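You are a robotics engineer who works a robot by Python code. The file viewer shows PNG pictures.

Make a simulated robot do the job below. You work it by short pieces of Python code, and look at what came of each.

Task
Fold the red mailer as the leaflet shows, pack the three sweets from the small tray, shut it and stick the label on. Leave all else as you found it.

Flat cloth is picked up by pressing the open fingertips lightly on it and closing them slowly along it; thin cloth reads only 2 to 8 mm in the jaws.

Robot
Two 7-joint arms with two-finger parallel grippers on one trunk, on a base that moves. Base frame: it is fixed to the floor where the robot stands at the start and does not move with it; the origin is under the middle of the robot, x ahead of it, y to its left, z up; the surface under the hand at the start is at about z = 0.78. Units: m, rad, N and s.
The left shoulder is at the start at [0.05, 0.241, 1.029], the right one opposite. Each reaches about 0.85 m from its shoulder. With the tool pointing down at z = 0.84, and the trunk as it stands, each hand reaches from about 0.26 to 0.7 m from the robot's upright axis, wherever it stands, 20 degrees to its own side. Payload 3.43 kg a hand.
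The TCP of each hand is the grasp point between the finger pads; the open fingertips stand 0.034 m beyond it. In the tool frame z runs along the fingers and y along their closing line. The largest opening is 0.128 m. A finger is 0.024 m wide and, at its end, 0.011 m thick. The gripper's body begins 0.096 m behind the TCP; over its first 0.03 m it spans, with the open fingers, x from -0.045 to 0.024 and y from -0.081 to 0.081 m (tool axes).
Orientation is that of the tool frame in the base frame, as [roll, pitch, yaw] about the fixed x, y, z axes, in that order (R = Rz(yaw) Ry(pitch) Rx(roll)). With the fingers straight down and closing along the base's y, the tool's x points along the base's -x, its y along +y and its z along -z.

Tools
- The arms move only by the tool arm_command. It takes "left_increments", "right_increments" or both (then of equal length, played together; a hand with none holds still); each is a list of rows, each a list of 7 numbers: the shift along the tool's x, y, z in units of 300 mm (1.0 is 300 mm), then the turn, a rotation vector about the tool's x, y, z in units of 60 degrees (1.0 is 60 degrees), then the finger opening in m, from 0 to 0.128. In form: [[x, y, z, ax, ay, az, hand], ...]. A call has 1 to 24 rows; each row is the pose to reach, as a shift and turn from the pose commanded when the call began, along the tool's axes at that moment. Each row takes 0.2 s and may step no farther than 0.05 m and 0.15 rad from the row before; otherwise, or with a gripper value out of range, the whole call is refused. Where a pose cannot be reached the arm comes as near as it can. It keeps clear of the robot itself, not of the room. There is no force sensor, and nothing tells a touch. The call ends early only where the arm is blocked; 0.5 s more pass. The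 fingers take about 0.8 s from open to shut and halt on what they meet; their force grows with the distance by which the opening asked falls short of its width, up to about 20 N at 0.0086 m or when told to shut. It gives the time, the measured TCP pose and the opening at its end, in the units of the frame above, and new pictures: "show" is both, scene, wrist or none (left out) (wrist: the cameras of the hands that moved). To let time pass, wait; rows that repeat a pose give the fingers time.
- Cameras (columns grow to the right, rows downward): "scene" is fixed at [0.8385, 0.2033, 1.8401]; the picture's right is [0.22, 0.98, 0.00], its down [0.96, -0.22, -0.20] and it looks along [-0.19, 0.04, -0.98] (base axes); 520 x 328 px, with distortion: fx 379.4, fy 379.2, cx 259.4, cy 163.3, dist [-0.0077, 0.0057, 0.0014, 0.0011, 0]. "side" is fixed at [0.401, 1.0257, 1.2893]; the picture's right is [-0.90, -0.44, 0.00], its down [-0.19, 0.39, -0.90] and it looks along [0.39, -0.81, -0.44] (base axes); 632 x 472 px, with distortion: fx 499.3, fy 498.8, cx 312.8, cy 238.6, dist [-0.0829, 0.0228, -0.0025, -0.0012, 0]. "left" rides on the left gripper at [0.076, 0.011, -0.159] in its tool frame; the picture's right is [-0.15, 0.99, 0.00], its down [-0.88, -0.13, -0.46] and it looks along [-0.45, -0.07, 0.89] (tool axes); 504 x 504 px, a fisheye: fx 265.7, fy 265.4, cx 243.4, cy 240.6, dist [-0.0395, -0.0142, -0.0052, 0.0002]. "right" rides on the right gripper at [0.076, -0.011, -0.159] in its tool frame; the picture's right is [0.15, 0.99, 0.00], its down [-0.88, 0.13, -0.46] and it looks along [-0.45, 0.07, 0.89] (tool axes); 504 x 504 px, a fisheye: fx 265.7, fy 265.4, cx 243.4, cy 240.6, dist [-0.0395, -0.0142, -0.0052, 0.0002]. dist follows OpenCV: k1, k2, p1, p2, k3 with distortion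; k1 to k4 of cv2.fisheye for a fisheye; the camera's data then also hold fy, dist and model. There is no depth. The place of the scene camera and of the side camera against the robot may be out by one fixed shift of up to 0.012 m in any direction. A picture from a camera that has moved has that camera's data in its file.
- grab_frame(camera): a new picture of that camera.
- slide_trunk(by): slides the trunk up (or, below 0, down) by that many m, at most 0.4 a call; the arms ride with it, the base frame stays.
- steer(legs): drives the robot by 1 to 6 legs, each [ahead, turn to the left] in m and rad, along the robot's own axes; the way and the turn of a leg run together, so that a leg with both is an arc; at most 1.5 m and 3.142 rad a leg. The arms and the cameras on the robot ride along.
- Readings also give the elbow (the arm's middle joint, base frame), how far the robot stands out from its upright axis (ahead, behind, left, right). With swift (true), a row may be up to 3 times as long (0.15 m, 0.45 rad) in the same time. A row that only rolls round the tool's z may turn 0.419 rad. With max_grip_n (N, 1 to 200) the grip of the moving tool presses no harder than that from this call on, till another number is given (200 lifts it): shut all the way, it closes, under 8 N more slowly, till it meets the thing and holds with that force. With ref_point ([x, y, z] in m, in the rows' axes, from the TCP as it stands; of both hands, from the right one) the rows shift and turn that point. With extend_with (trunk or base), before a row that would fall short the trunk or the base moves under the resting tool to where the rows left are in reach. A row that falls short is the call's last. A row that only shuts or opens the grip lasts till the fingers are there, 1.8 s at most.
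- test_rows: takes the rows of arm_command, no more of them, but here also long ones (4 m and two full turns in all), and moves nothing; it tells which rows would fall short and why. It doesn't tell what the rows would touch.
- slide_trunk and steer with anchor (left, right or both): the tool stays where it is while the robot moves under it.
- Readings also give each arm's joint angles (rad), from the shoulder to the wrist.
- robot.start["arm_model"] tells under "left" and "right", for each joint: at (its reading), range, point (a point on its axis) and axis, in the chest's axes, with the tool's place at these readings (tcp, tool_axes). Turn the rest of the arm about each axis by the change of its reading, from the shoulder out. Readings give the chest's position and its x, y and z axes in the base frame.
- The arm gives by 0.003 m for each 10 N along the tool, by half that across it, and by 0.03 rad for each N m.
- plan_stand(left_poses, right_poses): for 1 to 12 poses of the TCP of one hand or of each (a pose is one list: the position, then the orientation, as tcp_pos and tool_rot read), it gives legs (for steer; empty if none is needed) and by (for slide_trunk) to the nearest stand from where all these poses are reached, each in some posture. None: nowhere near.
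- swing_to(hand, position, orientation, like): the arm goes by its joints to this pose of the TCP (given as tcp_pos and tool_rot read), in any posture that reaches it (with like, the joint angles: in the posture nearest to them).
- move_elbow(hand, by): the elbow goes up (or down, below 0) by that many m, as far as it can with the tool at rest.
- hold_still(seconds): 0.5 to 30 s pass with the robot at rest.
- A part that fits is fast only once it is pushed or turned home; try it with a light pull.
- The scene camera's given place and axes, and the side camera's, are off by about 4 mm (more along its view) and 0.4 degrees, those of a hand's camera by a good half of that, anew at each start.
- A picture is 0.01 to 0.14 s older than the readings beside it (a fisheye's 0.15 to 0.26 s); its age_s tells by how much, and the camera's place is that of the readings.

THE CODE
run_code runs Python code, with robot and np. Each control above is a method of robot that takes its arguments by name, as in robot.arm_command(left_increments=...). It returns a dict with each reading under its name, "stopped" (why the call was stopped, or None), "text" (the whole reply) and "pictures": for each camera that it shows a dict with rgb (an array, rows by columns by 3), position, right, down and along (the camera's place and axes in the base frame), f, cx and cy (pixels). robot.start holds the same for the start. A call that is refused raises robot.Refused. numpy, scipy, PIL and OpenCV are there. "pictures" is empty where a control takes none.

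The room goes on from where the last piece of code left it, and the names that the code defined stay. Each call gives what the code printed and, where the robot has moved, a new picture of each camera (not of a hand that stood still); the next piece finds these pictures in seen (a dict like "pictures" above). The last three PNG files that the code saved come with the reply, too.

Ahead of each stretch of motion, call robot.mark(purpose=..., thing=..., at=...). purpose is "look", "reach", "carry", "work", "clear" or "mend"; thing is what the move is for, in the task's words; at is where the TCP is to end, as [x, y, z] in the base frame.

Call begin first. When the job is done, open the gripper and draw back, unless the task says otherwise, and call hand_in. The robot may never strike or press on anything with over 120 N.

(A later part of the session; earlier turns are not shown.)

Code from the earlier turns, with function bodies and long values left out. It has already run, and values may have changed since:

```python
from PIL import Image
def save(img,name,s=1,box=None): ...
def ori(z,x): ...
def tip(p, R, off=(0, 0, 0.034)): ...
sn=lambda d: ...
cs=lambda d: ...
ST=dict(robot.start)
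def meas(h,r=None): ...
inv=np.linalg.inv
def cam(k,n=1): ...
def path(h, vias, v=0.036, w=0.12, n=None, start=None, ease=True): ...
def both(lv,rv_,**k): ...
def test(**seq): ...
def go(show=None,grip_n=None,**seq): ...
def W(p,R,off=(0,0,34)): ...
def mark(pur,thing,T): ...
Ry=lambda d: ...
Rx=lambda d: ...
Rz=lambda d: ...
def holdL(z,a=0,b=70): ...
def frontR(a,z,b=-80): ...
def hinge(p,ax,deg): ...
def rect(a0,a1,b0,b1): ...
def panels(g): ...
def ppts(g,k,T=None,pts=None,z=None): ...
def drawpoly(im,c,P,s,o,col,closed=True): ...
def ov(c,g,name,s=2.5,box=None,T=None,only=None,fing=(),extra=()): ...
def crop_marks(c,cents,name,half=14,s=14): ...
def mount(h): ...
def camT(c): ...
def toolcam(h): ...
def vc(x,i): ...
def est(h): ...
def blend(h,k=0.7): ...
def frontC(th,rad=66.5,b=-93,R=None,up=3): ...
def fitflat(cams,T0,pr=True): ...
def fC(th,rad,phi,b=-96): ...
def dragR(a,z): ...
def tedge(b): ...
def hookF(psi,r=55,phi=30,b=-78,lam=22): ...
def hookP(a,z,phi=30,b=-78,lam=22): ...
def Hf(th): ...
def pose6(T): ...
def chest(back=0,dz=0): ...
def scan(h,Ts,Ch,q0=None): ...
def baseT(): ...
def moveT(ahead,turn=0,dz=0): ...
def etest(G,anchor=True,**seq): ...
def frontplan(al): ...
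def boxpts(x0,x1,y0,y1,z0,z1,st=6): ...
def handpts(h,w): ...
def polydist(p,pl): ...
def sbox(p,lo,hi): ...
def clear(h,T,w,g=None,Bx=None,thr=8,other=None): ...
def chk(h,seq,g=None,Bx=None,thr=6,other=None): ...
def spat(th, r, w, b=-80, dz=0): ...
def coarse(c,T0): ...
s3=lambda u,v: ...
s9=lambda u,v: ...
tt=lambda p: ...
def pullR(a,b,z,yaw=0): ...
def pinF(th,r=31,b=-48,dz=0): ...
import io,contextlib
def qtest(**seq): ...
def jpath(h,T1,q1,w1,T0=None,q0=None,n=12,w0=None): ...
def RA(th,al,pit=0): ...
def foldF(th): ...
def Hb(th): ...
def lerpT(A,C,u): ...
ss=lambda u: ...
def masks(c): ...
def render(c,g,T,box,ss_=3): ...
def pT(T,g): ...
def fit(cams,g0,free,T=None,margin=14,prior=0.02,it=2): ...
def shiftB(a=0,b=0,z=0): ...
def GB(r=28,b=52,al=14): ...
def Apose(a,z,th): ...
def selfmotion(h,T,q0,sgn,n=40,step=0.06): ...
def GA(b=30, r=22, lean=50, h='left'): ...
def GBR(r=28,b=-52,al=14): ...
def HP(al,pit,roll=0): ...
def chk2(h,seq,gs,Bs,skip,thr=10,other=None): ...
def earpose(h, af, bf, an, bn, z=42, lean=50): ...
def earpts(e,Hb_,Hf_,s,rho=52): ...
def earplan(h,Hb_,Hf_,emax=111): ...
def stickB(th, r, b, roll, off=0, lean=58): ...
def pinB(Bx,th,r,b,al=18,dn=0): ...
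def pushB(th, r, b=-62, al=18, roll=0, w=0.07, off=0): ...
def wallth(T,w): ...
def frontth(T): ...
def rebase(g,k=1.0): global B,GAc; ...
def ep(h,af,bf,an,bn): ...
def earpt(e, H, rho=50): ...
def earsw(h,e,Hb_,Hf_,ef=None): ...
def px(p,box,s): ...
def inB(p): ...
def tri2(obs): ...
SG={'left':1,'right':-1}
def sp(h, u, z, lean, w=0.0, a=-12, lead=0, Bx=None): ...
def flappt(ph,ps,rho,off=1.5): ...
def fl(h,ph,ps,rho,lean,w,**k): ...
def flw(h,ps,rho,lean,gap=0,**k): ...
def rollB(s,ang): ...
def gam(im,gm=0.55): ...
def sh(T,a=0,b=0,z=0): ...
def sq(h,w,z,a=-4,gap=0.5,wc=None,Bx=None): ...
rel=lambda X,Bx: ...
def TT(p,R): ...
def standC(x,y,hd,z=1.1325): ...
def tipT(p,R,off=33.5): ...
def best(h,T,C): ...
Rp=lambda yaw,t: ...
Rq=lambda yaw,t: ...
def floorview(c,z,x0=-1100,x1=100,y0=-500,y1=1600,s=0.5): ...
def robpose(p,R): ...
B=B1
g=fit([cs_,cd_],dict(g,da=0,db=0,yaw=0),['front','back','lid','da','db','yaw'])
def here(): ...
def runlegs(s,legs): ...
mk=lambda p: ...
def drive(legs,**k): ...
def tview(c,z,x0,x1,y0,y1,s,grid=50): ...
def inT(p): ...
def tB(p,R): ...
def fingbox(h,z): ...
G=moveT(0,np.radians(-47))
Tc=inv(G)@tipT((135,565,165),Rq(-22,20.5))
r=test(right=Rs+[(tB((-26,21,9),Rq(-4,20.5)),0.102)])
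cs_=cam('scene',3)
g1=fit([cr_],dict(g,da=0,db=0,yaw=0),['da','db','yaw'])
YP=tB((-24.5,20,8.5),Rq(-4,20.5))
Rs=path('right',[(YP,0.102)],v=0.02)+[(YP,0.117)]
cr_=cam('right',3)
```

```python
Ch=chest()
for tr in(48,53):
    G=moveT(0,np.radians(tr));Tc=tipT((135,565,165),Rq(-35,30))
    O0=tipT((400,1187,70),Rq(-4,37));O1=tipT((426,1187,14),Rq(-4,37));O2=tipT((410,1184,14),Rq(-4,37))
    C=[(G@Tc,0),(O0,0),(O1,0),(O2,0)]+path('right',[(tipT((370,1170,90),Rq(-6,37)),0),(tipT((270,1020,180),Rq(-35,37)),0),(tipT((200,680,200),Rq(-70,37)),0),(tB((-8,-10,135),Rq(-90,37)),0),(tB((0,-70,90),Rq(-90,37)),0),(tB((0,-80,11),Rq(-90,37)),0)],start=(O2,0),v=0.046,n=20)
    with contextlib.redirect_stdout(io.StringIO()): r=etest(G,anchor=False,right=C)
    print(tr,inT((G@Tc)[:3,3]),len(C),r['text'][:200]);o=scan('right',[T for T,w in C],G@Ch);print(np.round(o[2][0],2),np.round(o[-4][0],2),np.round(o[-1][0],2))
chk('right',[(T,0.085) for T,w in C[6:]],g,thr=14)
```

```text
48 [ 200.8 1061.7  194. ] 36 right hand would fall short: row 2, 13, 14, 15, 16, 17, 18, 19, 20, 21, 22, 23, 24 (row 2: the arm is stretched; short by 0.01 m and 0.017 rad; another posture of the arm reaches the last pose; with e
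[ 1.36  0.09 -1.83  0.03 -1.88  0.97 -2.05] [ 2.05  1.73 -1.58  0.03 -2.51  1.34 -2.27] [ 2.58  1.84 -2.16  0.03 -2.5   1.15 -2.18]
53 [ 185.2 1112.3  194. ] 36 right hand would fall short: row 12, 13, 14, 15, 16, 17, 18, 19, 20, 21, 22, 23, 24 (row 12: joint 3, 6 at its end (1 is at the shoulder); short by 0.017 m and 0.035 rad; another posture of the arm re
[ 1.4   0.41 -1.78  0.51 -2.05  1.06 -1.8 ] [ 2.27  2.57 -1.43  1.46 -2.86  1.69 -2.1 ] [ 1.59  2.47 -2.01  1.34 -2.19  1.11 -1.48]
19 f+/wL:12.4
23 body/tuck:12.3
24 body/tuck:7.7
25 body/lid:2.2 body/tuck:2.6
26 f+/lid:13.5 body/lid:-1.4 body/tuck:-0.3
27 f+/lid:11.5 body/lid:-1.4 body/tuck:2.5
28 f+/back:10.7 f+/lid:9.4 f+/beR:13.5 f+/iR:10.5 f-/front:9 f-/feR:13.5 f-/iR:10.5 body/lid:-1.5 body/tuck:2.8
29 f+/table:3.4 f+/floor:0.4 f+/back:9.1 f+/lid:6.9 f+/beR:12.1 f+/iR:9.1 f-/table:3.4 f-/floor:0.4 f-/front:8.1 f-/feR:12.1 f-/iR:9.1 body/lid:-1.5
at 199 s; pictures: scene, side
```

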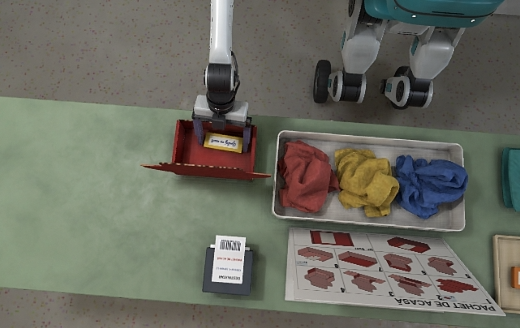

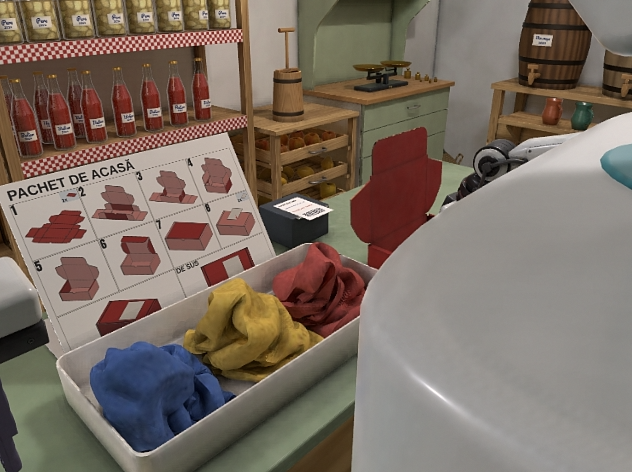

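```python
Tc=tipT((135,565,165),Rq(-25,30))
up=path('right',[(tB((-24,22,90),Rq(-5,21)),0.117),(tB((-18,70,138),Rq(-11,24)),0.11),(Tc,0.1)],v=0.036)
print(qtest(right=up))
for t in(30,33):
  print(t,'place',qtest(right=up[::2]+path('right',[(tB((5,70,138),Rq(-11,t)),0),(tB((30,34,92),Rq(-5,t)),0),(tB((39,34,10),Rq(-5,t)),0)],start=(Tc,0))))
  for tr in(56,62):
    G=moveT(0,np.radians(tr))
    C=[(G@Tc,0)]+path('right',[(tipT((400,1187,70),Rq(-4,t)),0),(tipT((426,1187,14),Rq(-4,t)),0)],start=(G@Tc,0))
    with contextlib.redirect_stdout(io.StringIO()): r=etest(G,anchor=False,right=C)
    print(t,tr,inT((G@Tc)[:3,3]),r['text'][:120])
chk('right',up,g,thr=5)
```

```text
every row is in reach
30 place every row is in reach
30 56 [ 175.  1139.2  194. ] every row is in reach
30 62 [ 147.7 1196.6  194. ] every row is in reach
33 place every row is in reach
33 56 [ 175.  1139.2  194. ] every row is in reach
33 62 [ 147.7 1196.6  194. ] every row is in reach
0 f+/iL:1.6
at 199 s; pictures: scene, side
```

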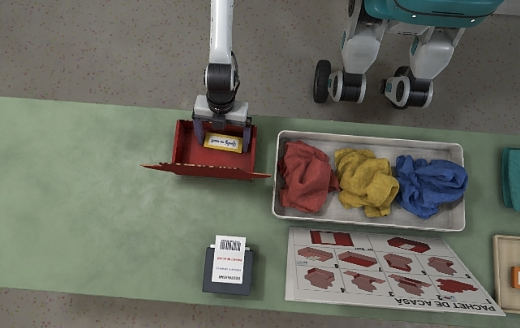

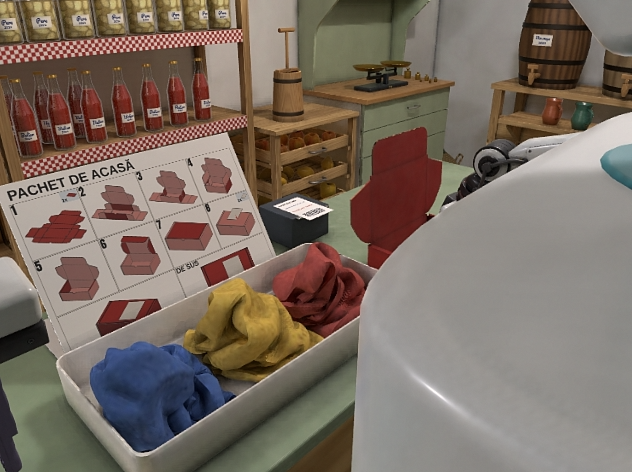

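```python
Tc=tipT((135,565,165),Rq(-32,30))
up=path('right',[(tB((-24.5,20,50),Rq(-4,20.5)),0.117),(tB((-24,22,92),Rq(-5,21)),0.117),(tB((-18,70,138),Rq(-11,24)),0.11),(Tc,0.095)],v=0.036)
mark('clear','yellow sweet',Tc);go(right=up)
O0=tipT((412,1186,52),Rq(-4,30))
mark('reach','orange sweet',O0)
drive([[0.0,1.01]])
Rs=path('right',[(tipT((330,1182,125),Rq(4,30)),0.09),(O0,0.088)],v=0.036)
r=test(right=Rs);assert 'every' in r['text']
go(right=Rs)
cr_=cam('right',6);cs_=cam('scene',4)
ov(cr_,None,'a.png',4,(100,110,420,300),fing=['right'],extra=fingbox('right',22))
Image.fromarray(tview(cr_,22,320,480,1110,1370,4,20)).save('c.png')
```

```text
right tcp [ -3.7 253.6 196.5] err [1.8 2.3 2.5] rot [ 0.1  0.3 -0.4] w 0.0953 q [ 1.81  1.03 -1.72  1.99 -1.96  1.54 -1.62] elb [-296.   83.  398.]
t: 204.6
left_tcp_pos: [0.4613, 1.2785, 0.9876]
left_tool_rot: [3.14, 0.208, -2.448]
left_gripper_width: 0.0301
left_joint angles: [1.518, 0.927, -1.232, 2.112, -1.639, 1.761, -1.986]
left_elbow: [0.1592, 1.3706, 1.1377]
right_tcp_pos: [0.8758, 0.9144, 0.9779]
right_tool_rot: [-3.141, 0.521, -3.007]
right_gripper_width: 0.0953
right_joint angles: [1.81, 1.033, -1.723, 1.991, -1.958, 1.539, -1.628]
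left ride err [ 2.2  6.7 -0.7]
right ride err [2.9 9.8 2.2]
at [-391.   901.7   57.2]
TEST 9 every row is in reach
right tcp [263.2 868.5  80.9] err [-2.5  2.4 -0.1] rot [-0.1  0.2 -0. ] w 0.088 q [ 1.5   0.63 -1.74  0.74 -1.96  1.21 -1.84] elb [ -6. 621. 336.]
at 207 s; pictures: scene, right, left, side, a.png, c.png
```

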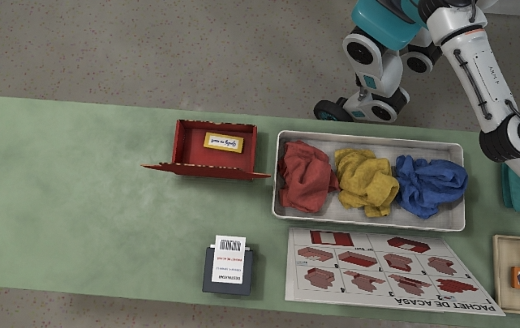

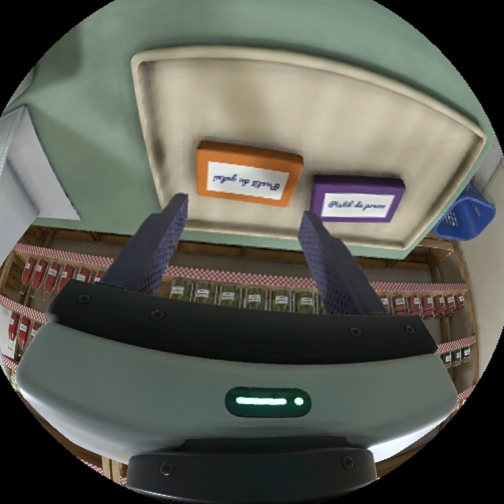

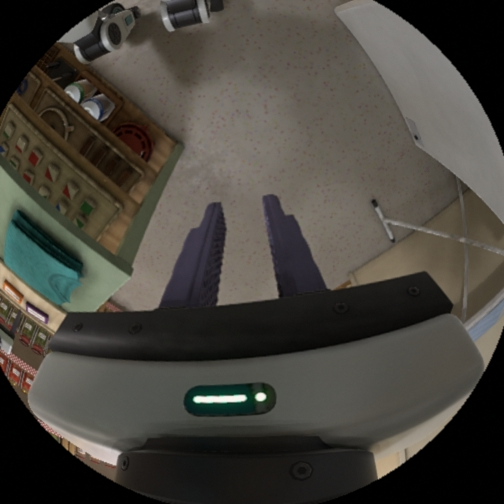

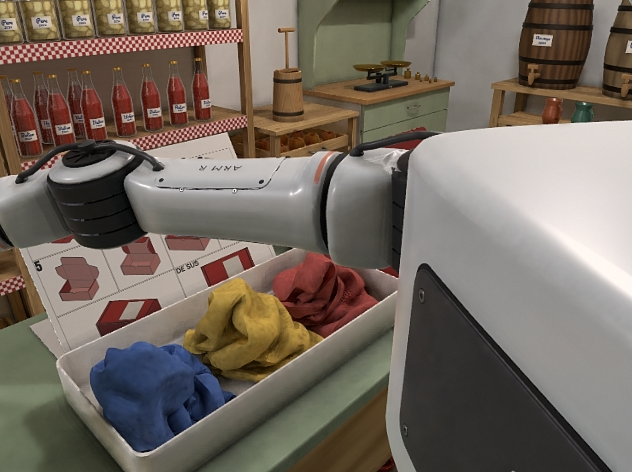

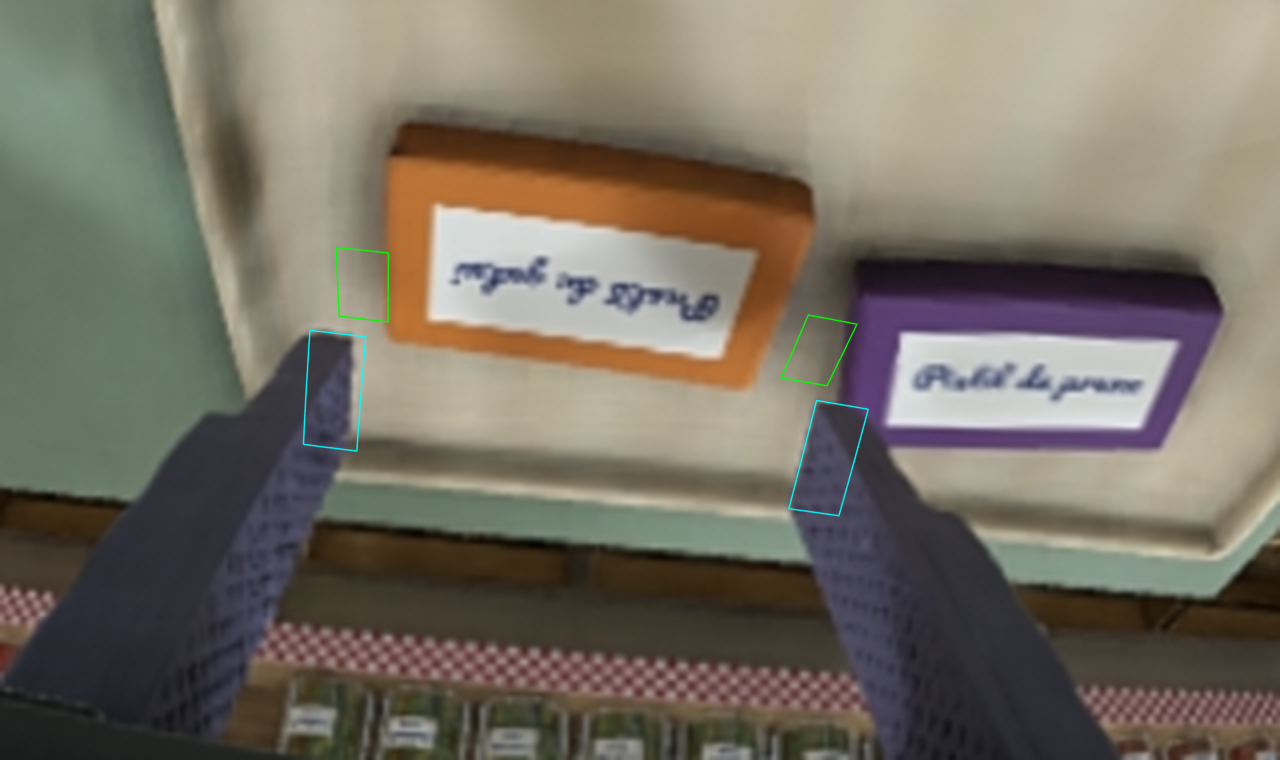

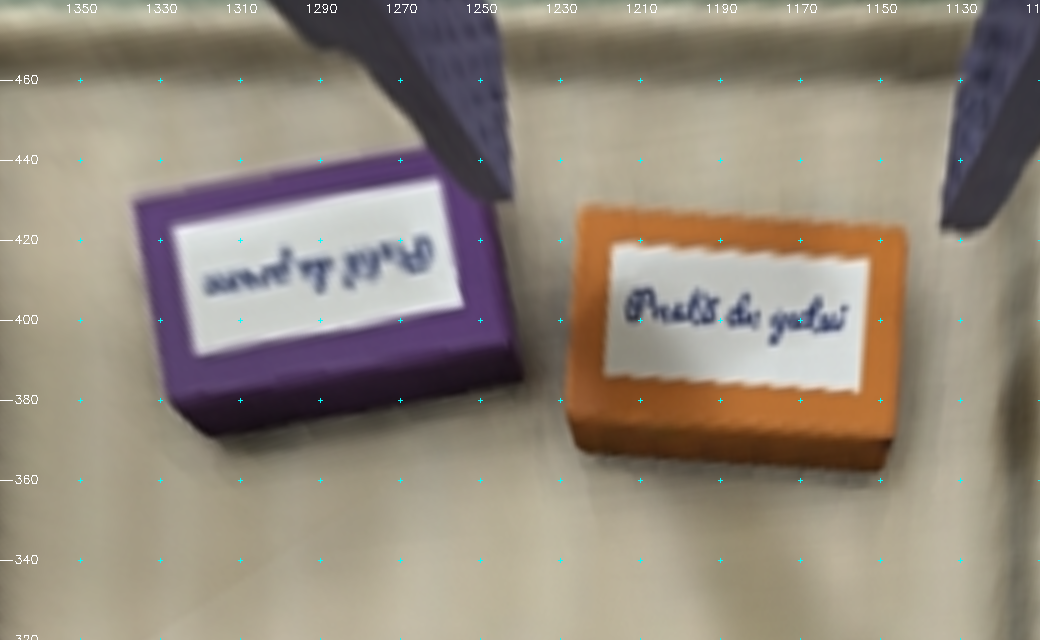

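```python
OG=tipT((417,1184.7,13),Rq(-4,30))
Rs=path('right',[(tipT((417,1184.7,32),Rq(-4,30)),0.088),(OG,0.088)],n=5)
go(right=Rs)
cr_=cam('right',3);save(cr_['rgb'],'a.png',4,(130,120,450,280))
assert abs((meas('right')[2,3]-OG[2,3]))<0.004
go(right=[(OG,0.074)])
```

```text
right tcp [268.6 866.5  43.2] err [-2.1  1.7  1.2] rot [0.1 0.1 0.3] w 0.088 q [ 1.42  0.58 -1.73  0.62 -1.96  1.13 -1.87] elb [-15. 631. 315.]
right tcp [268.6 866.5  43.1] err [-2.1  1.7  1.1] rot [0.1 0.1 0.3] w 0.0844 q [ 1.42  0.59 -1.73  0.62 -1.96  1.13 -1.87] elb [-15. 631. 315.]
at 209 s; pictures: scene, right, side, a.png
```

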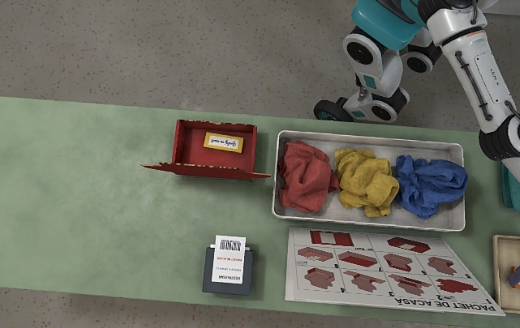

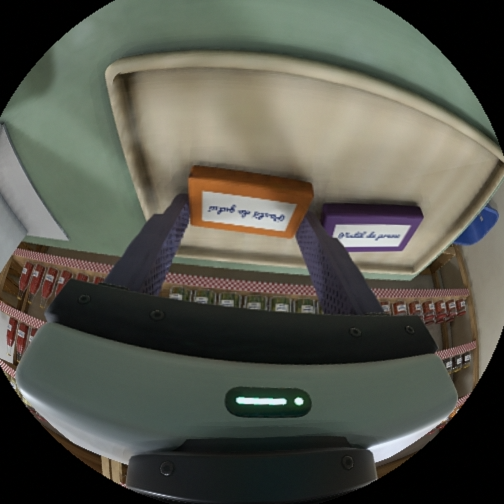

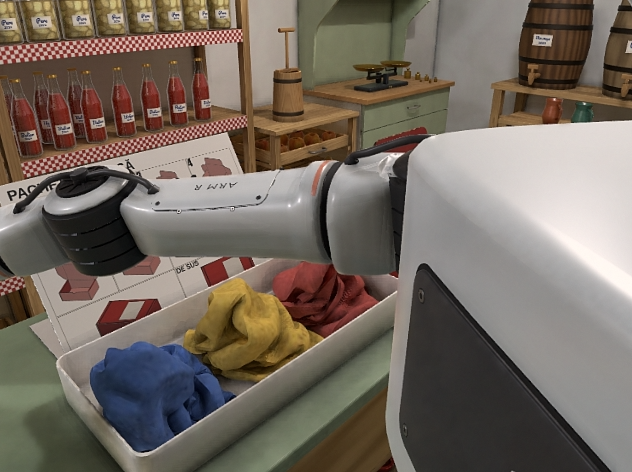

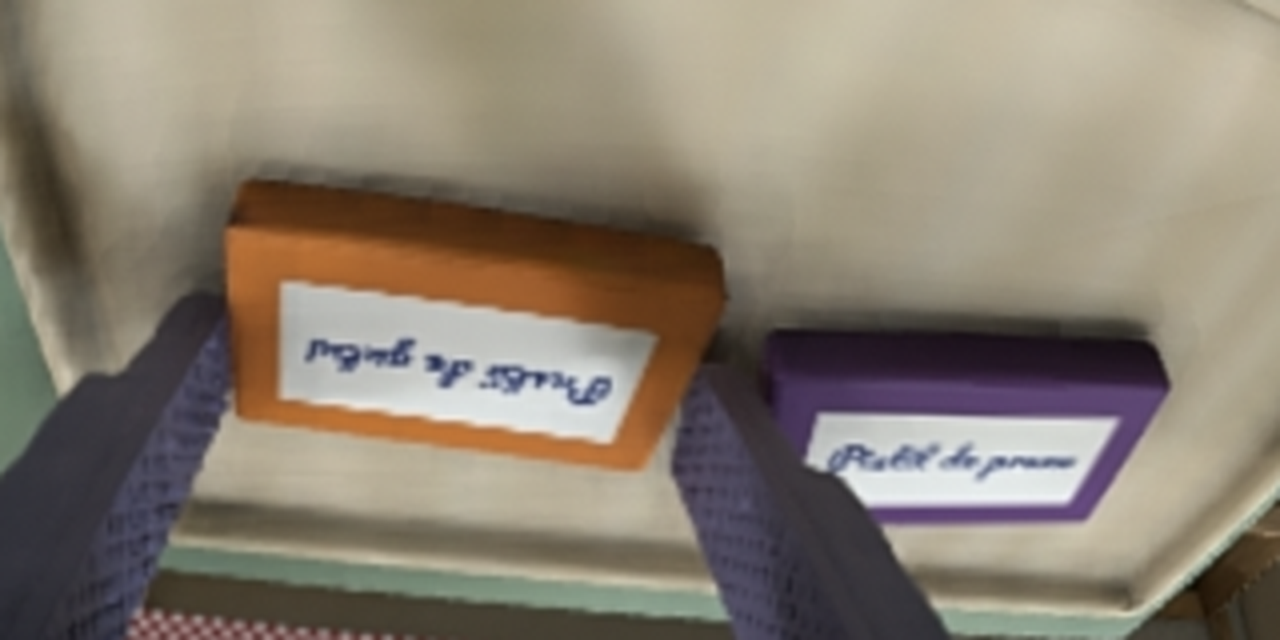

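```python
tr=-np.degrees(here()[2])+0.5
G=moveT(0,np.radians(tr));Tc=inv(G)@tipT((135,565,165),Rq(-35,30));print(inT(Tc[:3,3]))
Rs=path('right',[(tipT((412,1184,50),Rq(-4,30)),0.074),(tipT((330,1180,125),Rq(4,30)),0.074),(Tc,0.074)],v=0.034)
r=test(right=Rs);assert 'every' in r['text']
mark('carry','orange sweet',tB((46,31,10),Rq(-5,30)))
go(right=Rs)
assert ST['right_gripper_width']>0.082
drive([[0.0,round(float(np.radians(tr)),3)]])
Rs=path('right',[(tB((8,75,138),Rq(-12,30)),0.074),(tB((34,32,88),Rq(-5,30)),0.074)],v=0.034)
r=test(right=Rs+[(tB((46,31,10),Rq(-5,30)),0.074)]);chk('right',[(T,0.085) for T,w in Rs],g,thr=15)
assert 'every' in r['text']
go(right=Rs)
cr_=cam('right',4);cs_=cam('scene',3)
g1=fit([cr_],dict(g,da=0,db=0,yaw=0),['da','db','yaw'])
ov(cr_,g1,'a.png',3,(40,40,460,330),T=pT(B,g1),fing=['right'],only=['front','oL','oR','iL','iR','back']);ov(cs_,g,'b.png',5,(130,70,300,200),fing=['right'],only=['front','oL','oR'])
```

```text
[ 163.2 1151.5  194. ]
TEST 11 every row is in reach
right tcp [ 33.3 829.5 193.7] err [-0.6  0.3 -0.3] rot [ 0.1  0.1 -0.1] w 0.0844 q [ 1.8   1.03 -1.71  2.   -1.96  1.57 -1.56] elb [ 21. 500. 397.]
t: 214.7
left_tcp_pos: [0.7412, 0.9237, 0.9882]
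left_tool_rot: [-3.141, 0.207, 2.845]
left_gripper_width: 0.0301
left_joint angles: [1.518, 0.927, -1.23, 2.112, -1.637, 1.763, -1.986]
left_elbow: [0.6522, 1.2246, 1.1346]
right_tcp_pos: [0.6616, 0.3751, 0.9753]
right_tool_rot: [3.139, 0.523, 2.224]
right_gripper_width: 0.0844
right_joint angles: [1.796, 1.026, -1.71, 1.995, -1.967, 1.574, -1.566]
r
left ride err [-3.4  4.  -0. ]
right ride err [-0.8  3.3 -0.3]
at [-3.888e+02  9.032e+02  4.000e-01]
TEST 10 every row is in reach
right tcp [ 17.1  31.7 117.8] err [-0.3 -1.8  0.8] rot [-0.3 -0.1 -0.5] w 0.0844 q [ 1.61  1.43 -1.73  1.52 -1.68  0.94 -2.9 ] elb [-398.   36.  358.]
{'da': 0.4, 'db': 1.7, 'yaw': 0.0}
at 217 s; pictures: scene, right, left, side, a.png, b.png
```

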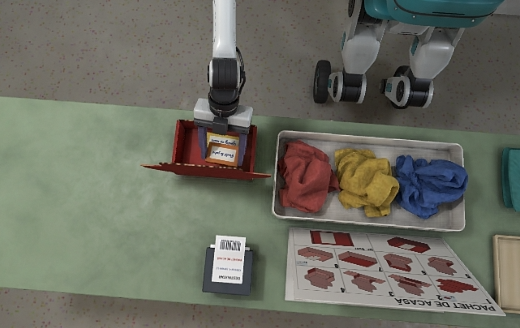

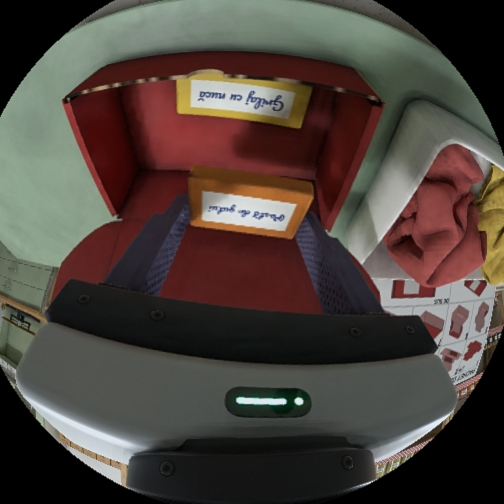

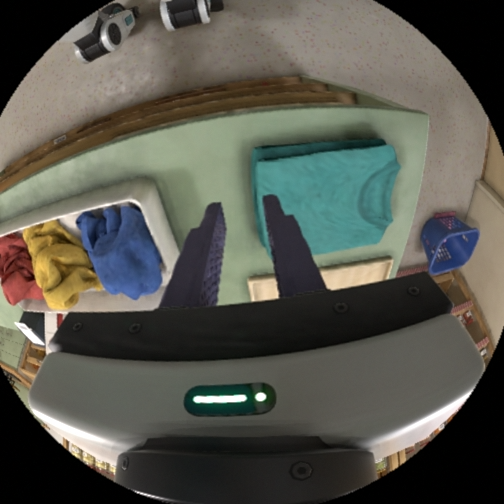

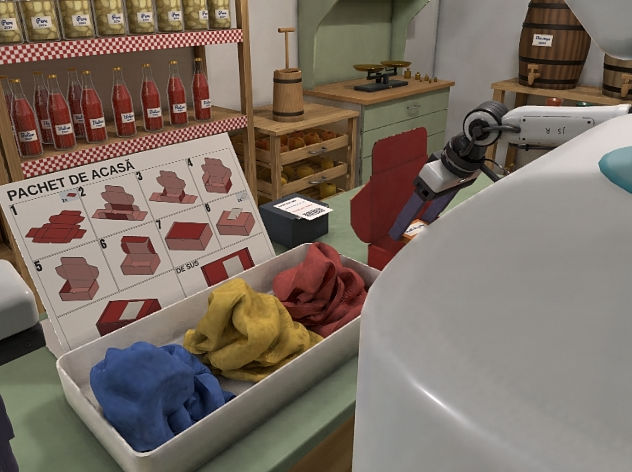

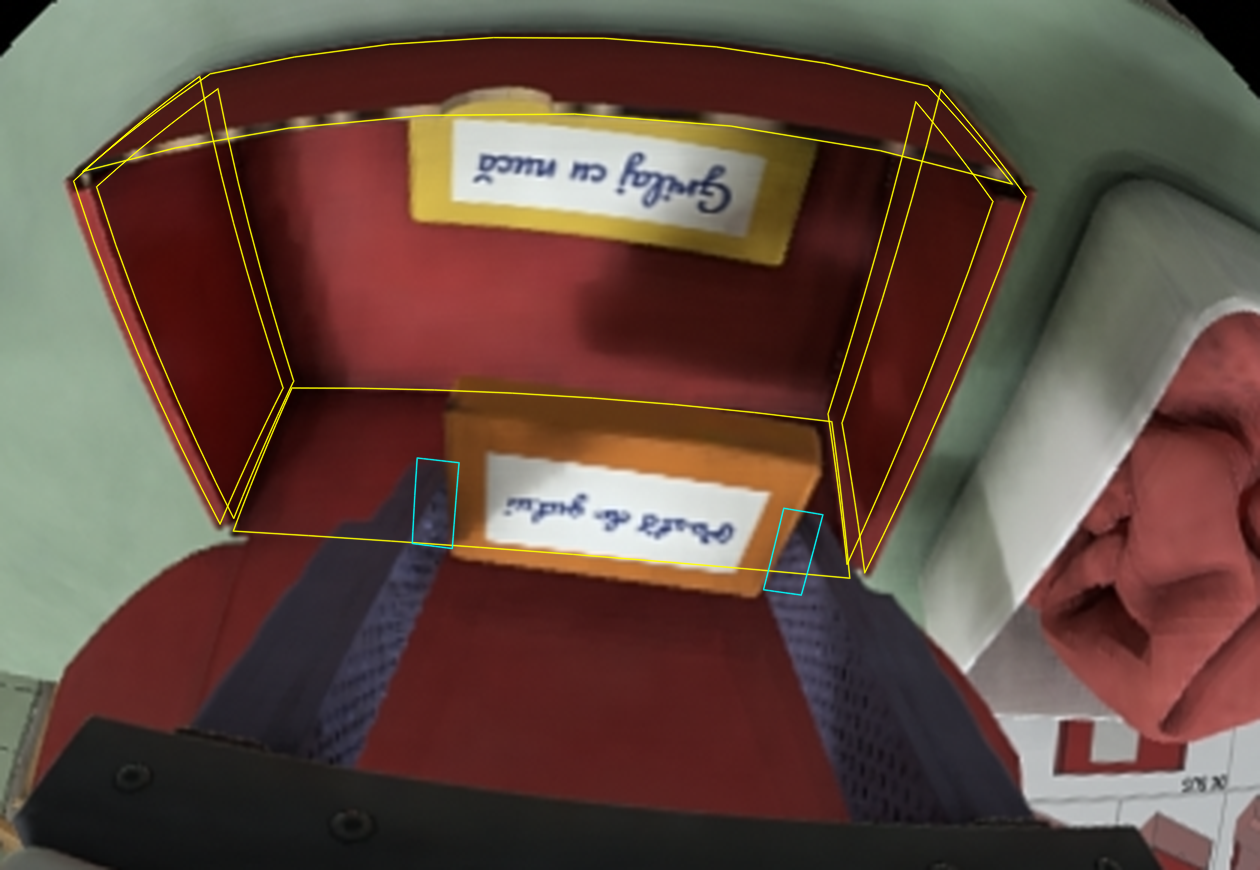

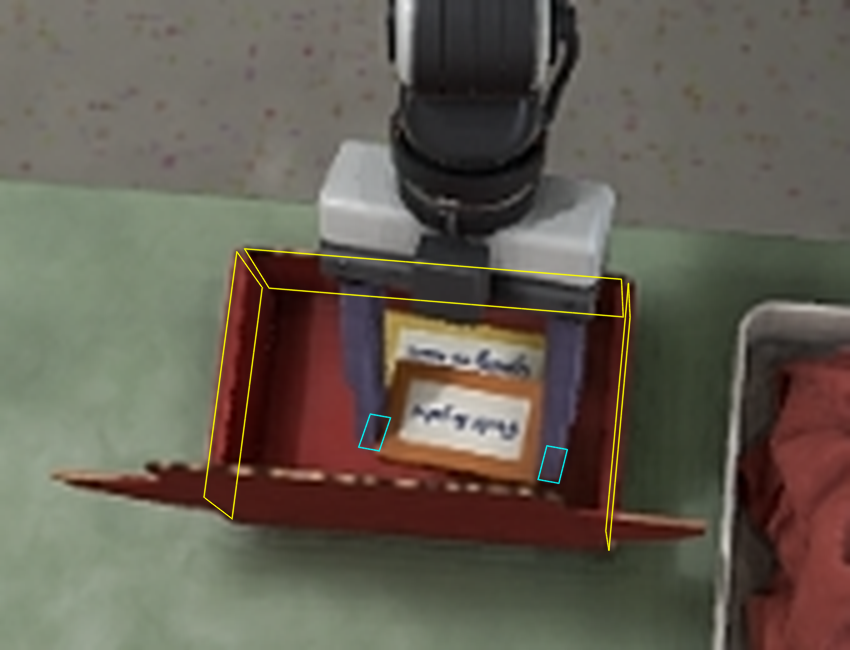

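```python
OP=tB((45,34,10.5),Rq(-5,30))
Rs=path('right',[(OP,0.074)],v=0.02)+[(OP,0.091)]
go(right=Rs)
Tc=tipT((135,565,165),Rq(-45,25))
up=path('right',[(tB((38,34,50),Rq(-5,30)),0.091),(tB((25,36,95),Rq(-6,30)),0.091),(tB((0,85,140),Rq(-15,28)),0.1),(Tc,0.105)],v=0.036)
r=test(right=up);assert 'every' in r['text']
mark('clear','orange sweet',Tc);go(right=up)
cs_=cam('scene',6);cr_=cam('right',3)
Image.fromarray(tview(cs_,17,40,220,200,450,4,20)).save('c.png')
for tr in(78,85):
  for t in(22,26):
    G=moveT(0,np.radians(tr))
    C=[(G@Tc,0)]+path('right',[(tipT((405,1287,70),Rq(8,t)),0),(tipT((420,1289,12),Rq(8,t)),0)],start=(G@Tc,0))
    with contextlib.redirect_stdout(io.StringIO()): r=etest(G,anchor=False,right=C)
    print(t,tr,inT((G@Tc)[:3,3]),r['text'][:120])
```

```text
right tcp [27.2 35.8 38.4] err [-1.1  0.3 -1.1] rot [-0.2  0.1 -0. ] w 0.0915 q [ 1.46  1.34 -1.82  1.42 -1.68  0.7  -2.88] elb [-372.   43.  343.]
TEST 11 every row is in reach
right tcp [ -1.5 251.6 196.7] err [-0.1 -0.9  1.3] rot [ 0.  -0.2 -0.1] w 0.1044 q [ 1.78  0.96 -1.68  1.87 -1.87  1.65 -1.47] elb [-271.   95.  398.]
22 78 [  39.  1337.5  195.4] every row is in reach
26 78 [  39.  1337.5  195.4] every row is in reach
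22 85 [ -17.1 1386.4  195.4] every row is in reach
26 85 [ -17.1 1386.4  195.4] every row is in reach
at 221 s; pictures: scene, right, side, c.png
```

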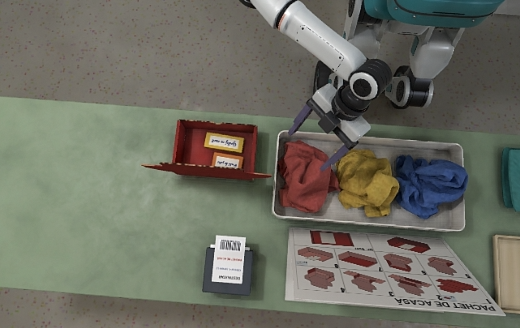

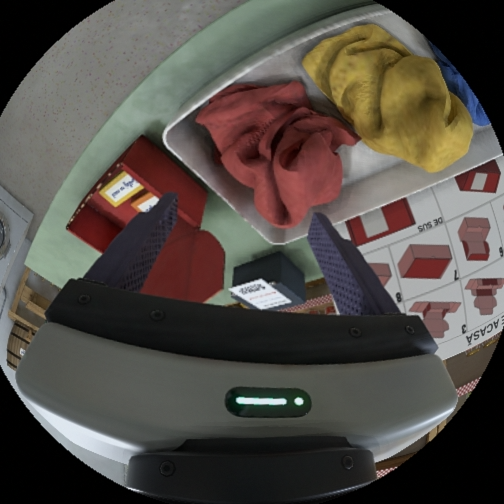

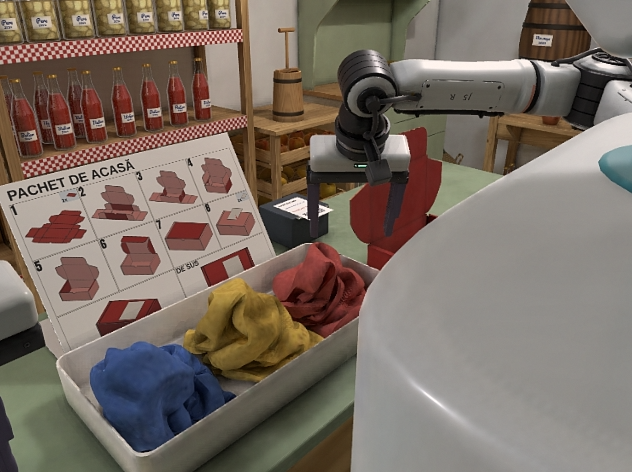

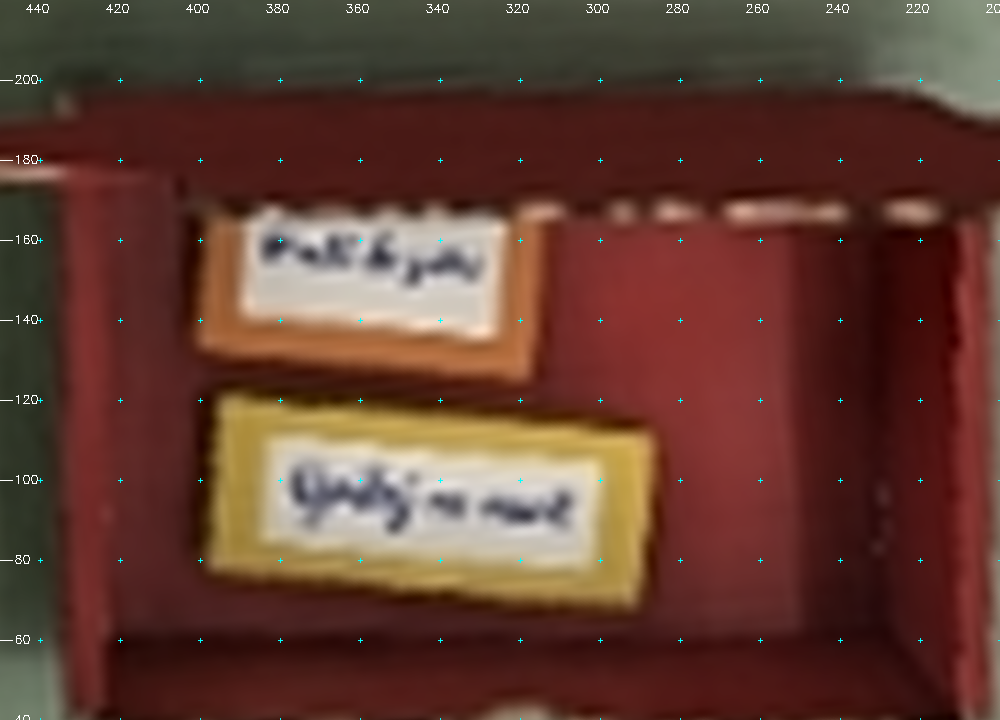

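```python
P0=tipT((414,1288,52),Rq(8,22))
mark('reach','purple sweet',P0)
drive([[0.0,1.35]])
Rs=path('right',[(tipT((300,1300,125),Rq(14,23)),0.105),(P0,0.105)],v=0.038)
r=test(right=Rs+[(tipT((420,1289,11),Rq(8,22)),0.1)]);assert 'every' in r['text']
go(right=Rs)
cr_=cam('right',6)
ov(cr_,None,'a.png',4,(100,110,420,300),fing=['right'],extra=fingbox('right',19))
Image.fromarray(tview(cr_,19,320,480,1170,1410,4,20)).save('c.png')
```

```text
t: 225.0
left_tcp_pos: [0.3036, 1.3149, 0.9882]
left_tool_rot: [-3.141, 0.21, -2.106]
left_gripper_width: 0.0301
left_joint angles: [1.501, 0.925, -1.211, 2.114, -1.646, 1.772, -1.988]
left_elbow: [-0.006, 1.3074, 1.1327]
right_tcp_pos: [0.821, 1.1106, 0.976]
right_tool_rot: [-3.141, 0.44, -2.9]
right_gripper_width: 0.1044
right_joint angles: [1.782, 0.96, -1.676, 1.864, -1.873, 1.651, -1.477]
rig
left ride err [-3.6 -0.9 -0.1]
right ride err [-2.2  2.5 -0.8]
at [-386.3  904.5   76.6]
TEST 13 every row is in reach
right tcp [271.9 964.2  86.1] err [ 0.4 -1.   3. ] rot [-0.1 -0.1  0.1] w 0.1044 q [ 1.47  0.94 -1.65  0.59 -1.78  1.19 -2.21] elb [  6. 716. 342.]
at 228 s; pictures: scene, right, left, side, a.png, c.png
```

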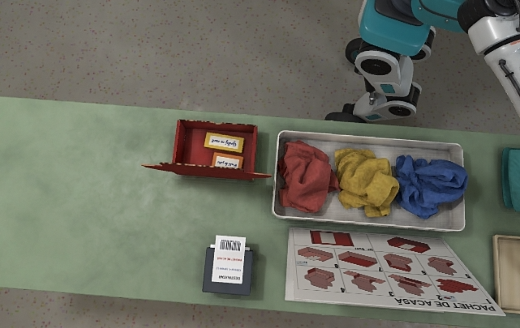

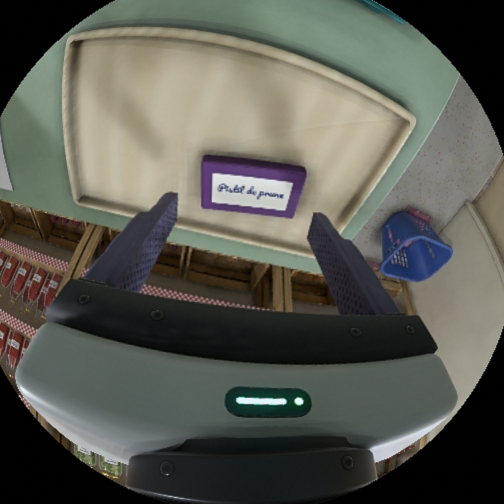

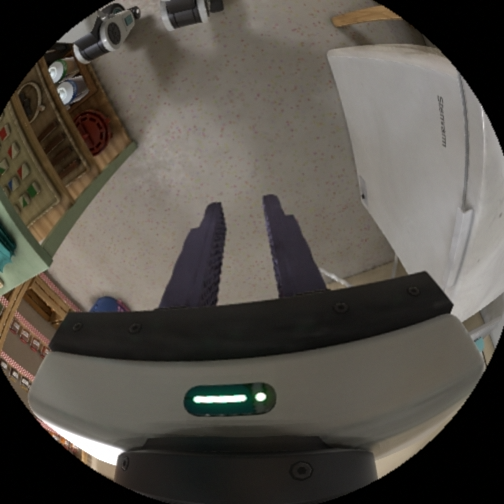

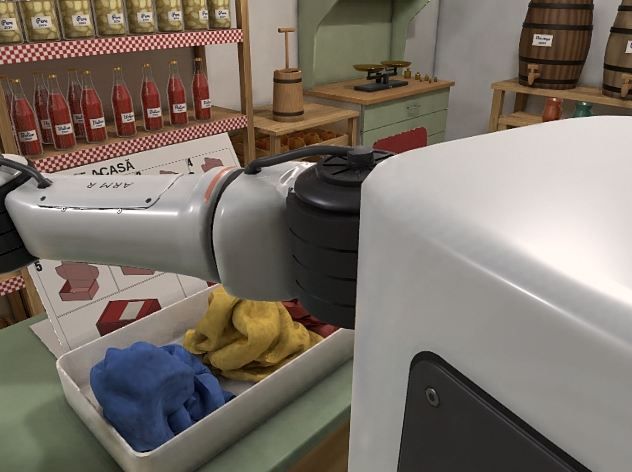

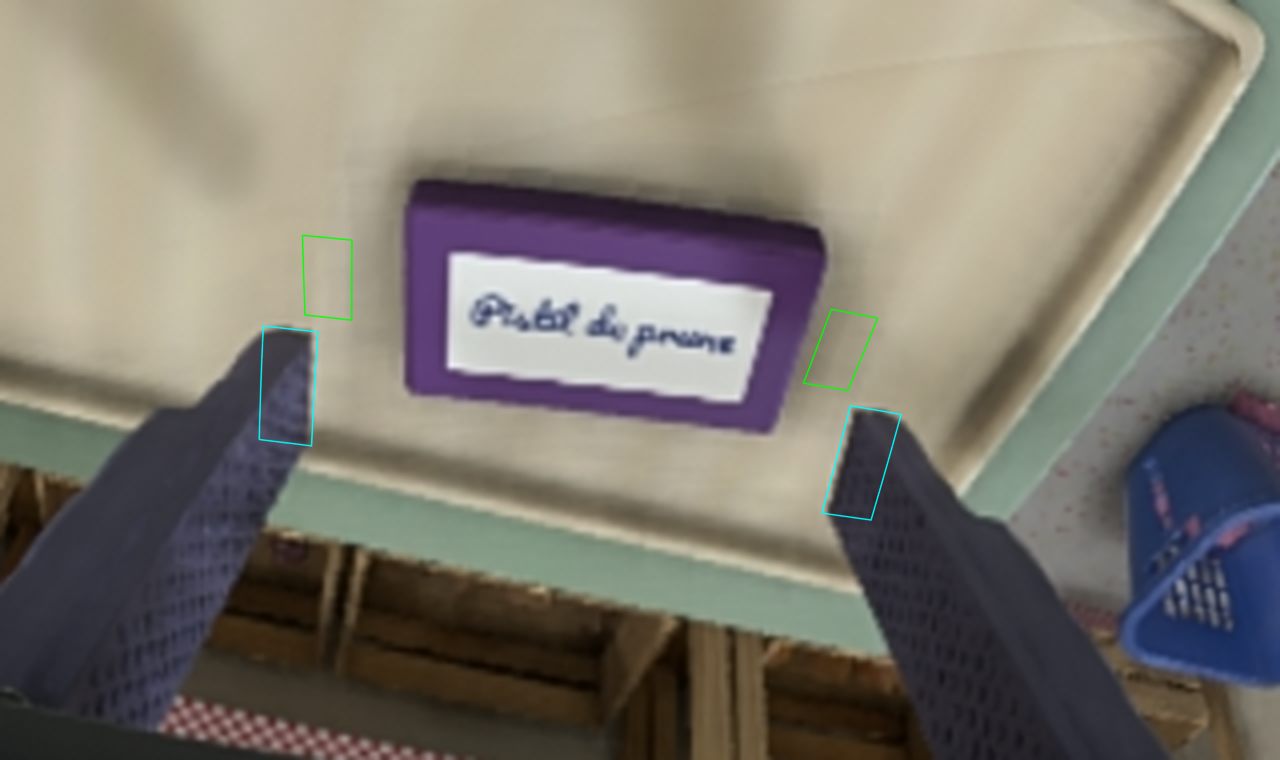

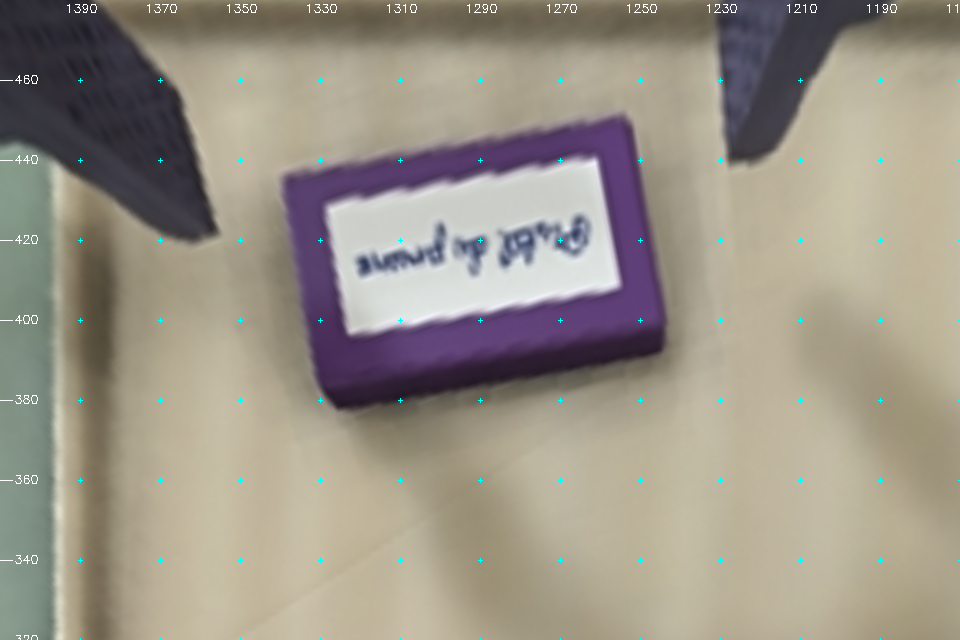

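```python
HL=np.array([72.3,0,69.9])
def lidax(al): return np.array([-cs(al),0,sn(al)]),np.array([-sn(al),0,-cs(al)])
def wingp(h,al,e,r=88,d=42,ga=30,out=0,Bx=None,side=0):
    s=SG[h];rh,nh=lidax(al);w=s*cs(e)*np.array([0,1.,0])+sn(e)*nh;m=s*sn(e)*np.array([0,1.,0])-cs(e)*nh
    ax=cs(ga)*rh+sn(ga)*w
    return (B if Bx is None else Bx)@tip(HL+r*rh+np.array([0,96.*s,0])+d*w+out*ax+side*m,ori(-ax,sn(ga)*rh-cs(ga)*w),(0,0,0.0335))
def lidg(al,e=0,tk=0,eR=None): return dict(g,lid=180-al-86.8,back=86.8,wL=e,wR=e if eR is None else eR,tuck=tk)
seqW=[(94.7,0),(94.7,23),(93,46),(90,69),(84,88),(70,92),(55,92),(45,92),(38,92)]
for x in(-330,-380,-430):
  for z in(1.13,1.22):
    C=standC(x,322,0,z);line=[]
    for h,q0 in(('right',[1.4,0.9,-1.3,1.0,-1.5,1.3,-1.0]),('left',[1.4,0.9,-1.3,1.0,-1.5,1.3,-1.0])):
        o=scan(h,[wingp(h,al,e) for al,e in seqW],C,q0)
        print(x,z,h,[round(e*1000) for q,e,P in o],np.round(o[0][0],1),np.round(o[4][0],1),np.round(o[-1][0],1))
```

```text
-330 1.13 right [0, 0, 0, 0, 0, 0, 0, 0, 26] [ 1.5  0.7 -1.2  1.3 -1.3  1.5 -0.9] [ 1.6  0.6 -1.5  2.2 -2.2  1.6  1.6] [ 1.8 -0.3 -2.6  2.3 -2.5  2.   3. ]
-330 1.13 left [0, 0, 0, 0, 0, 0, 0, 0, 28] [ 1.5  0.7 -1.2  1.3 -1.3  1.5 -0.9] [ 1.6  0.6 -1.5  2.2 -2.2  1.6  1.5] [ 1.8 -0.3 -2.6  2.3 -2.5  2.   3. ]
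-330 1.22 right [0, 0, 0, 0, 0, 0, 0, 18, 45] [ 1.3  0.7 -1.3  1.3 -1.3  1.4 -1. ] [ 1.3  0.6 -1.5  2.2 -2.5  1.6  1.5] [ 1.4 -0.1 -2.6  2.  -2.9  2.   2.7]
-330 1.22 left [0, 0, 0, 0, 0, 0, 0, 20, 46] [ 1.3  0.7 -1.3  1.3 -1.3  1.4 -1. ] [ 1.3  0.6 -1.5  2.2 -2.5  1.6  1.5] [ 1.4 -0.1 -2.6  2.  -2.9  2.   2.7]
-380 1.13 right [0, 0, 0, 0, 0, 0, 0, 0, 8] [ 1.5  0.5 -1.3  1.  -1.3  1.6 -1. ] [ 1.6  0.6 -1.5  2.1 -2.2  1.6  1.4] [ 1.7 -0.1 -2.6  2.2 -2.9  2.   2.7]
-380 1.13 left [0, 0, 0, 0, 0, 0, 0, 0, 11] [ 1.5  0.5 -1.3  1.  -1.3  1.6 -1.1] [ 1.6  0.6 -1.5  2.1 -2.2  1.5  1.4] [ 1.7 -0.1 -2.6  2.2 -2.9  2.   2.7]
-380 1.22 right [0, 0, 0, 0, 0, 0, 0, 19, 38] [ 1.4  0.5 -1.3  1.  -1.3  1.5 -1.1] [ 1.3  0.6 -1.5  2.  -2.4  1.5  1.4] [ 1.4 -0.1 -2.6  1.9 -2.9  2.   2.7]
-380 1.22 left [0, 0, 0, 0, 0, 0, 0, 22, 40] [ 1.4  0.5 -1.3  1.  -1.3  1.5 -1.2] [ 1.3  0.6 -1.5  2.  -2.4  1.5  1.4] [ 1.5 -0.1 -2.6  1.9 -2.9  2.   2.7]
-430 1.13 right [0, 0, 0, 0, 0, 0, 0, 0, 13] [ 1.6  0.3 -1.3  0.4 -1.3  1.7 -1.3] [ 1.6  0.6 -1.5  1.9 -2.1  1.4  1.3] [ 1.7 -0.  -2.6  2.1 -2.9  1.8  2.7]
-430 1.13 left [0, 0, 0, 0, 0, 0, 0, 0, 16] [ 1.6  0.2 -1.3  0.4 -1.3  1.7 -1.4] [ 1.6  0.6 -1.6  1.9 -2.1  1.4  1.3] [ 1.7 -0.  -2.6  2.1 -2.9  1.8  2.7]
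-430 1.22 right [0, 0, 0, 0, 0, 0, 0, 21, 39] [ 1.4  0.3 -1.3  0.4 -1.3  1.5 -1.4] [ 1.4  0.5 -1.6  1.8 -2.4  1.4  1.3] [ 1.5 -0.1 -2.6  1.8 -2.9  1.8  2.7]
-430 1.22 left [0, 0, 0, 0, 0, 0, 0, 23, 42] [ 1.4  0.2 -1.3  0.3 -1.3  1.6 -1.5] [ 1.4  0.6 -1.6  1.8 -2.4  1.4  1.3] [ 1.5 -0.1 -2.6  1.8 -2.9  1.8  2.7]
at 228 s; pictures: none, as the robot has not moved
```

```python
cl_=cam('left',4)
Image.fromarray(floorview(cl_,0.0,-1500,100,400,2200,0.6)).save('a.png');save(gam(cl_['rgb'],0.8),'b.png',4,(280,0,504,230))
print(inT(np.array(ST['left_elbow'])),inT(np.array(ST['left_tcp_pos'])),ST['stands out'],np.round(ST['left_joint angles'],2))
B2=TT((200,235,0),np.eye(3));B2[2,3]=B[2,3]
seqW=[(94.7,0,0),(94.7,23,0),(93,46,0),(90,69,.1),(84,88,.25),(70,92,.6),(55,92,.9),(48,92,1),(42,92,1)]
for x,y in((-340,275),(-370,275)):
  for z in(1.13,1.06):
    C=standC(x,y,0,z)
    for h,q0 in(('right',[1.4,0.9,-1.3,1.0,-1.5,1.3,-1.0]),('left',[1.4,0.9,-1.3,1.0,-1.5,1.3,-1.0])):
        o=scan(h,[wingp(h,al,e,r=80,Bx=lerpT(B,B2,u)) for al,e,u in seqW],C,q0)
        print(x,z,h,[round(e*1000) for q,e,P in o],np.round(o[0][0],1),np.round(o[4][0],1),np.round(o[-1][0],1))
```

```text
[-798.4 1257.9  353.1] [-503.  1365.2  207.6] [0.621, 0.28, 0.544, 0.727] [ 1.49  0.93 -1.22  2.12 -1.66  1.76 -1.99]
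-340 1.13 right [0, 0, 0, 0, 0, 0, 0, 10, 23] [ 1.5  0.6 -1.3  1.3 -1.3  1.5 -0.8] [ 1.6  0.5 -1.5  2.1 -2.2  1.6  1.5] [ 1.8  0.1 -2.6  2.2 -2.9  1.8  2.7]
-340 1.13 left [0, 0, 0, 0, 0, 0, 0, 0, 0] [ 1.4  0.7 -1.2  1.2 -1.2  1.6 -1. ] [ 1.5  0.7 -1.5  2.2 -2.2  1.6  1.4] [ 1.8 -0.1 -2.5  2.1 -2.8  1.8  2.7]
-340 1.06 right [0, 0, 0, 0, 0, 0, 0, 0, 5] [ 1.6  0.5 -1.2  1.2 -1.2  1.6 -0.8] [ 1.8  0.5 -1.5  2.1 -2.   1.6  1.5] [ 2.   0.1 -2.6  2.3 -2.9  1.7  2.7]
-340 1.06 left [0, 0, 0, 0, 0, 0, 0, 0, 0] [ 1.6  0.7 -1.3  1.2 -1.2  1.7 -1. ] [ 1.8  0.7 -1.5  2.1 -1.9  1.5  1.4] [ 2.  -0.1 -2.4  2.2 -2.7  1.7  2.7]
-370 1.13 right [0, 0, 0, 0, 0, 0, 0, 11, 25] [ 1.5  0.5 -1.3  1.1 -1.3  1.5 -0.9] [ 1.6  0.5 -1.5  2.  -2.2  1.5  1.5] [ 1.8  0.1 -2.6  2.1 -2.9  1.7  2.6]
-370 1.13 left [0, 0, 0, 0, 0, 0, 0, 0, 0] [ 1.5  0.6 -1.3  1.  -1.3  1.6 -1.1] [ 1.5  0.7 -1.5  2.1 -2.2  1.5  1.3] [ 1.8 -0.1 -2.5  2.  -2.8  1.7  2.7]
-370 1.06 right [0, 0, 0, 0, 0, 0, 0, 0, 8] [ 1.6  0.5 -1.2  1.  -1.3  1.6 -0.9] [ 1.8  0.5 -1.5  1.9 -2.   1.6  1.4] [ 2.   0.2 -2.6  2.3 -2.9  1.6  2.6]
-370 1.06 left [0, 0, 0, 0, 0, 0, 0, 0, 0] [ 1.7  0.6 -1.4  1.  -1.1  1.7 -1.1] [ 1.8  0.7 -1.6  2.  -1.9  1.5  1.3] [ 2.  -0.  -2.4  2.1 -2.7  1.6  2.6]
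at 228 s; pictures: a.png, b.png
```

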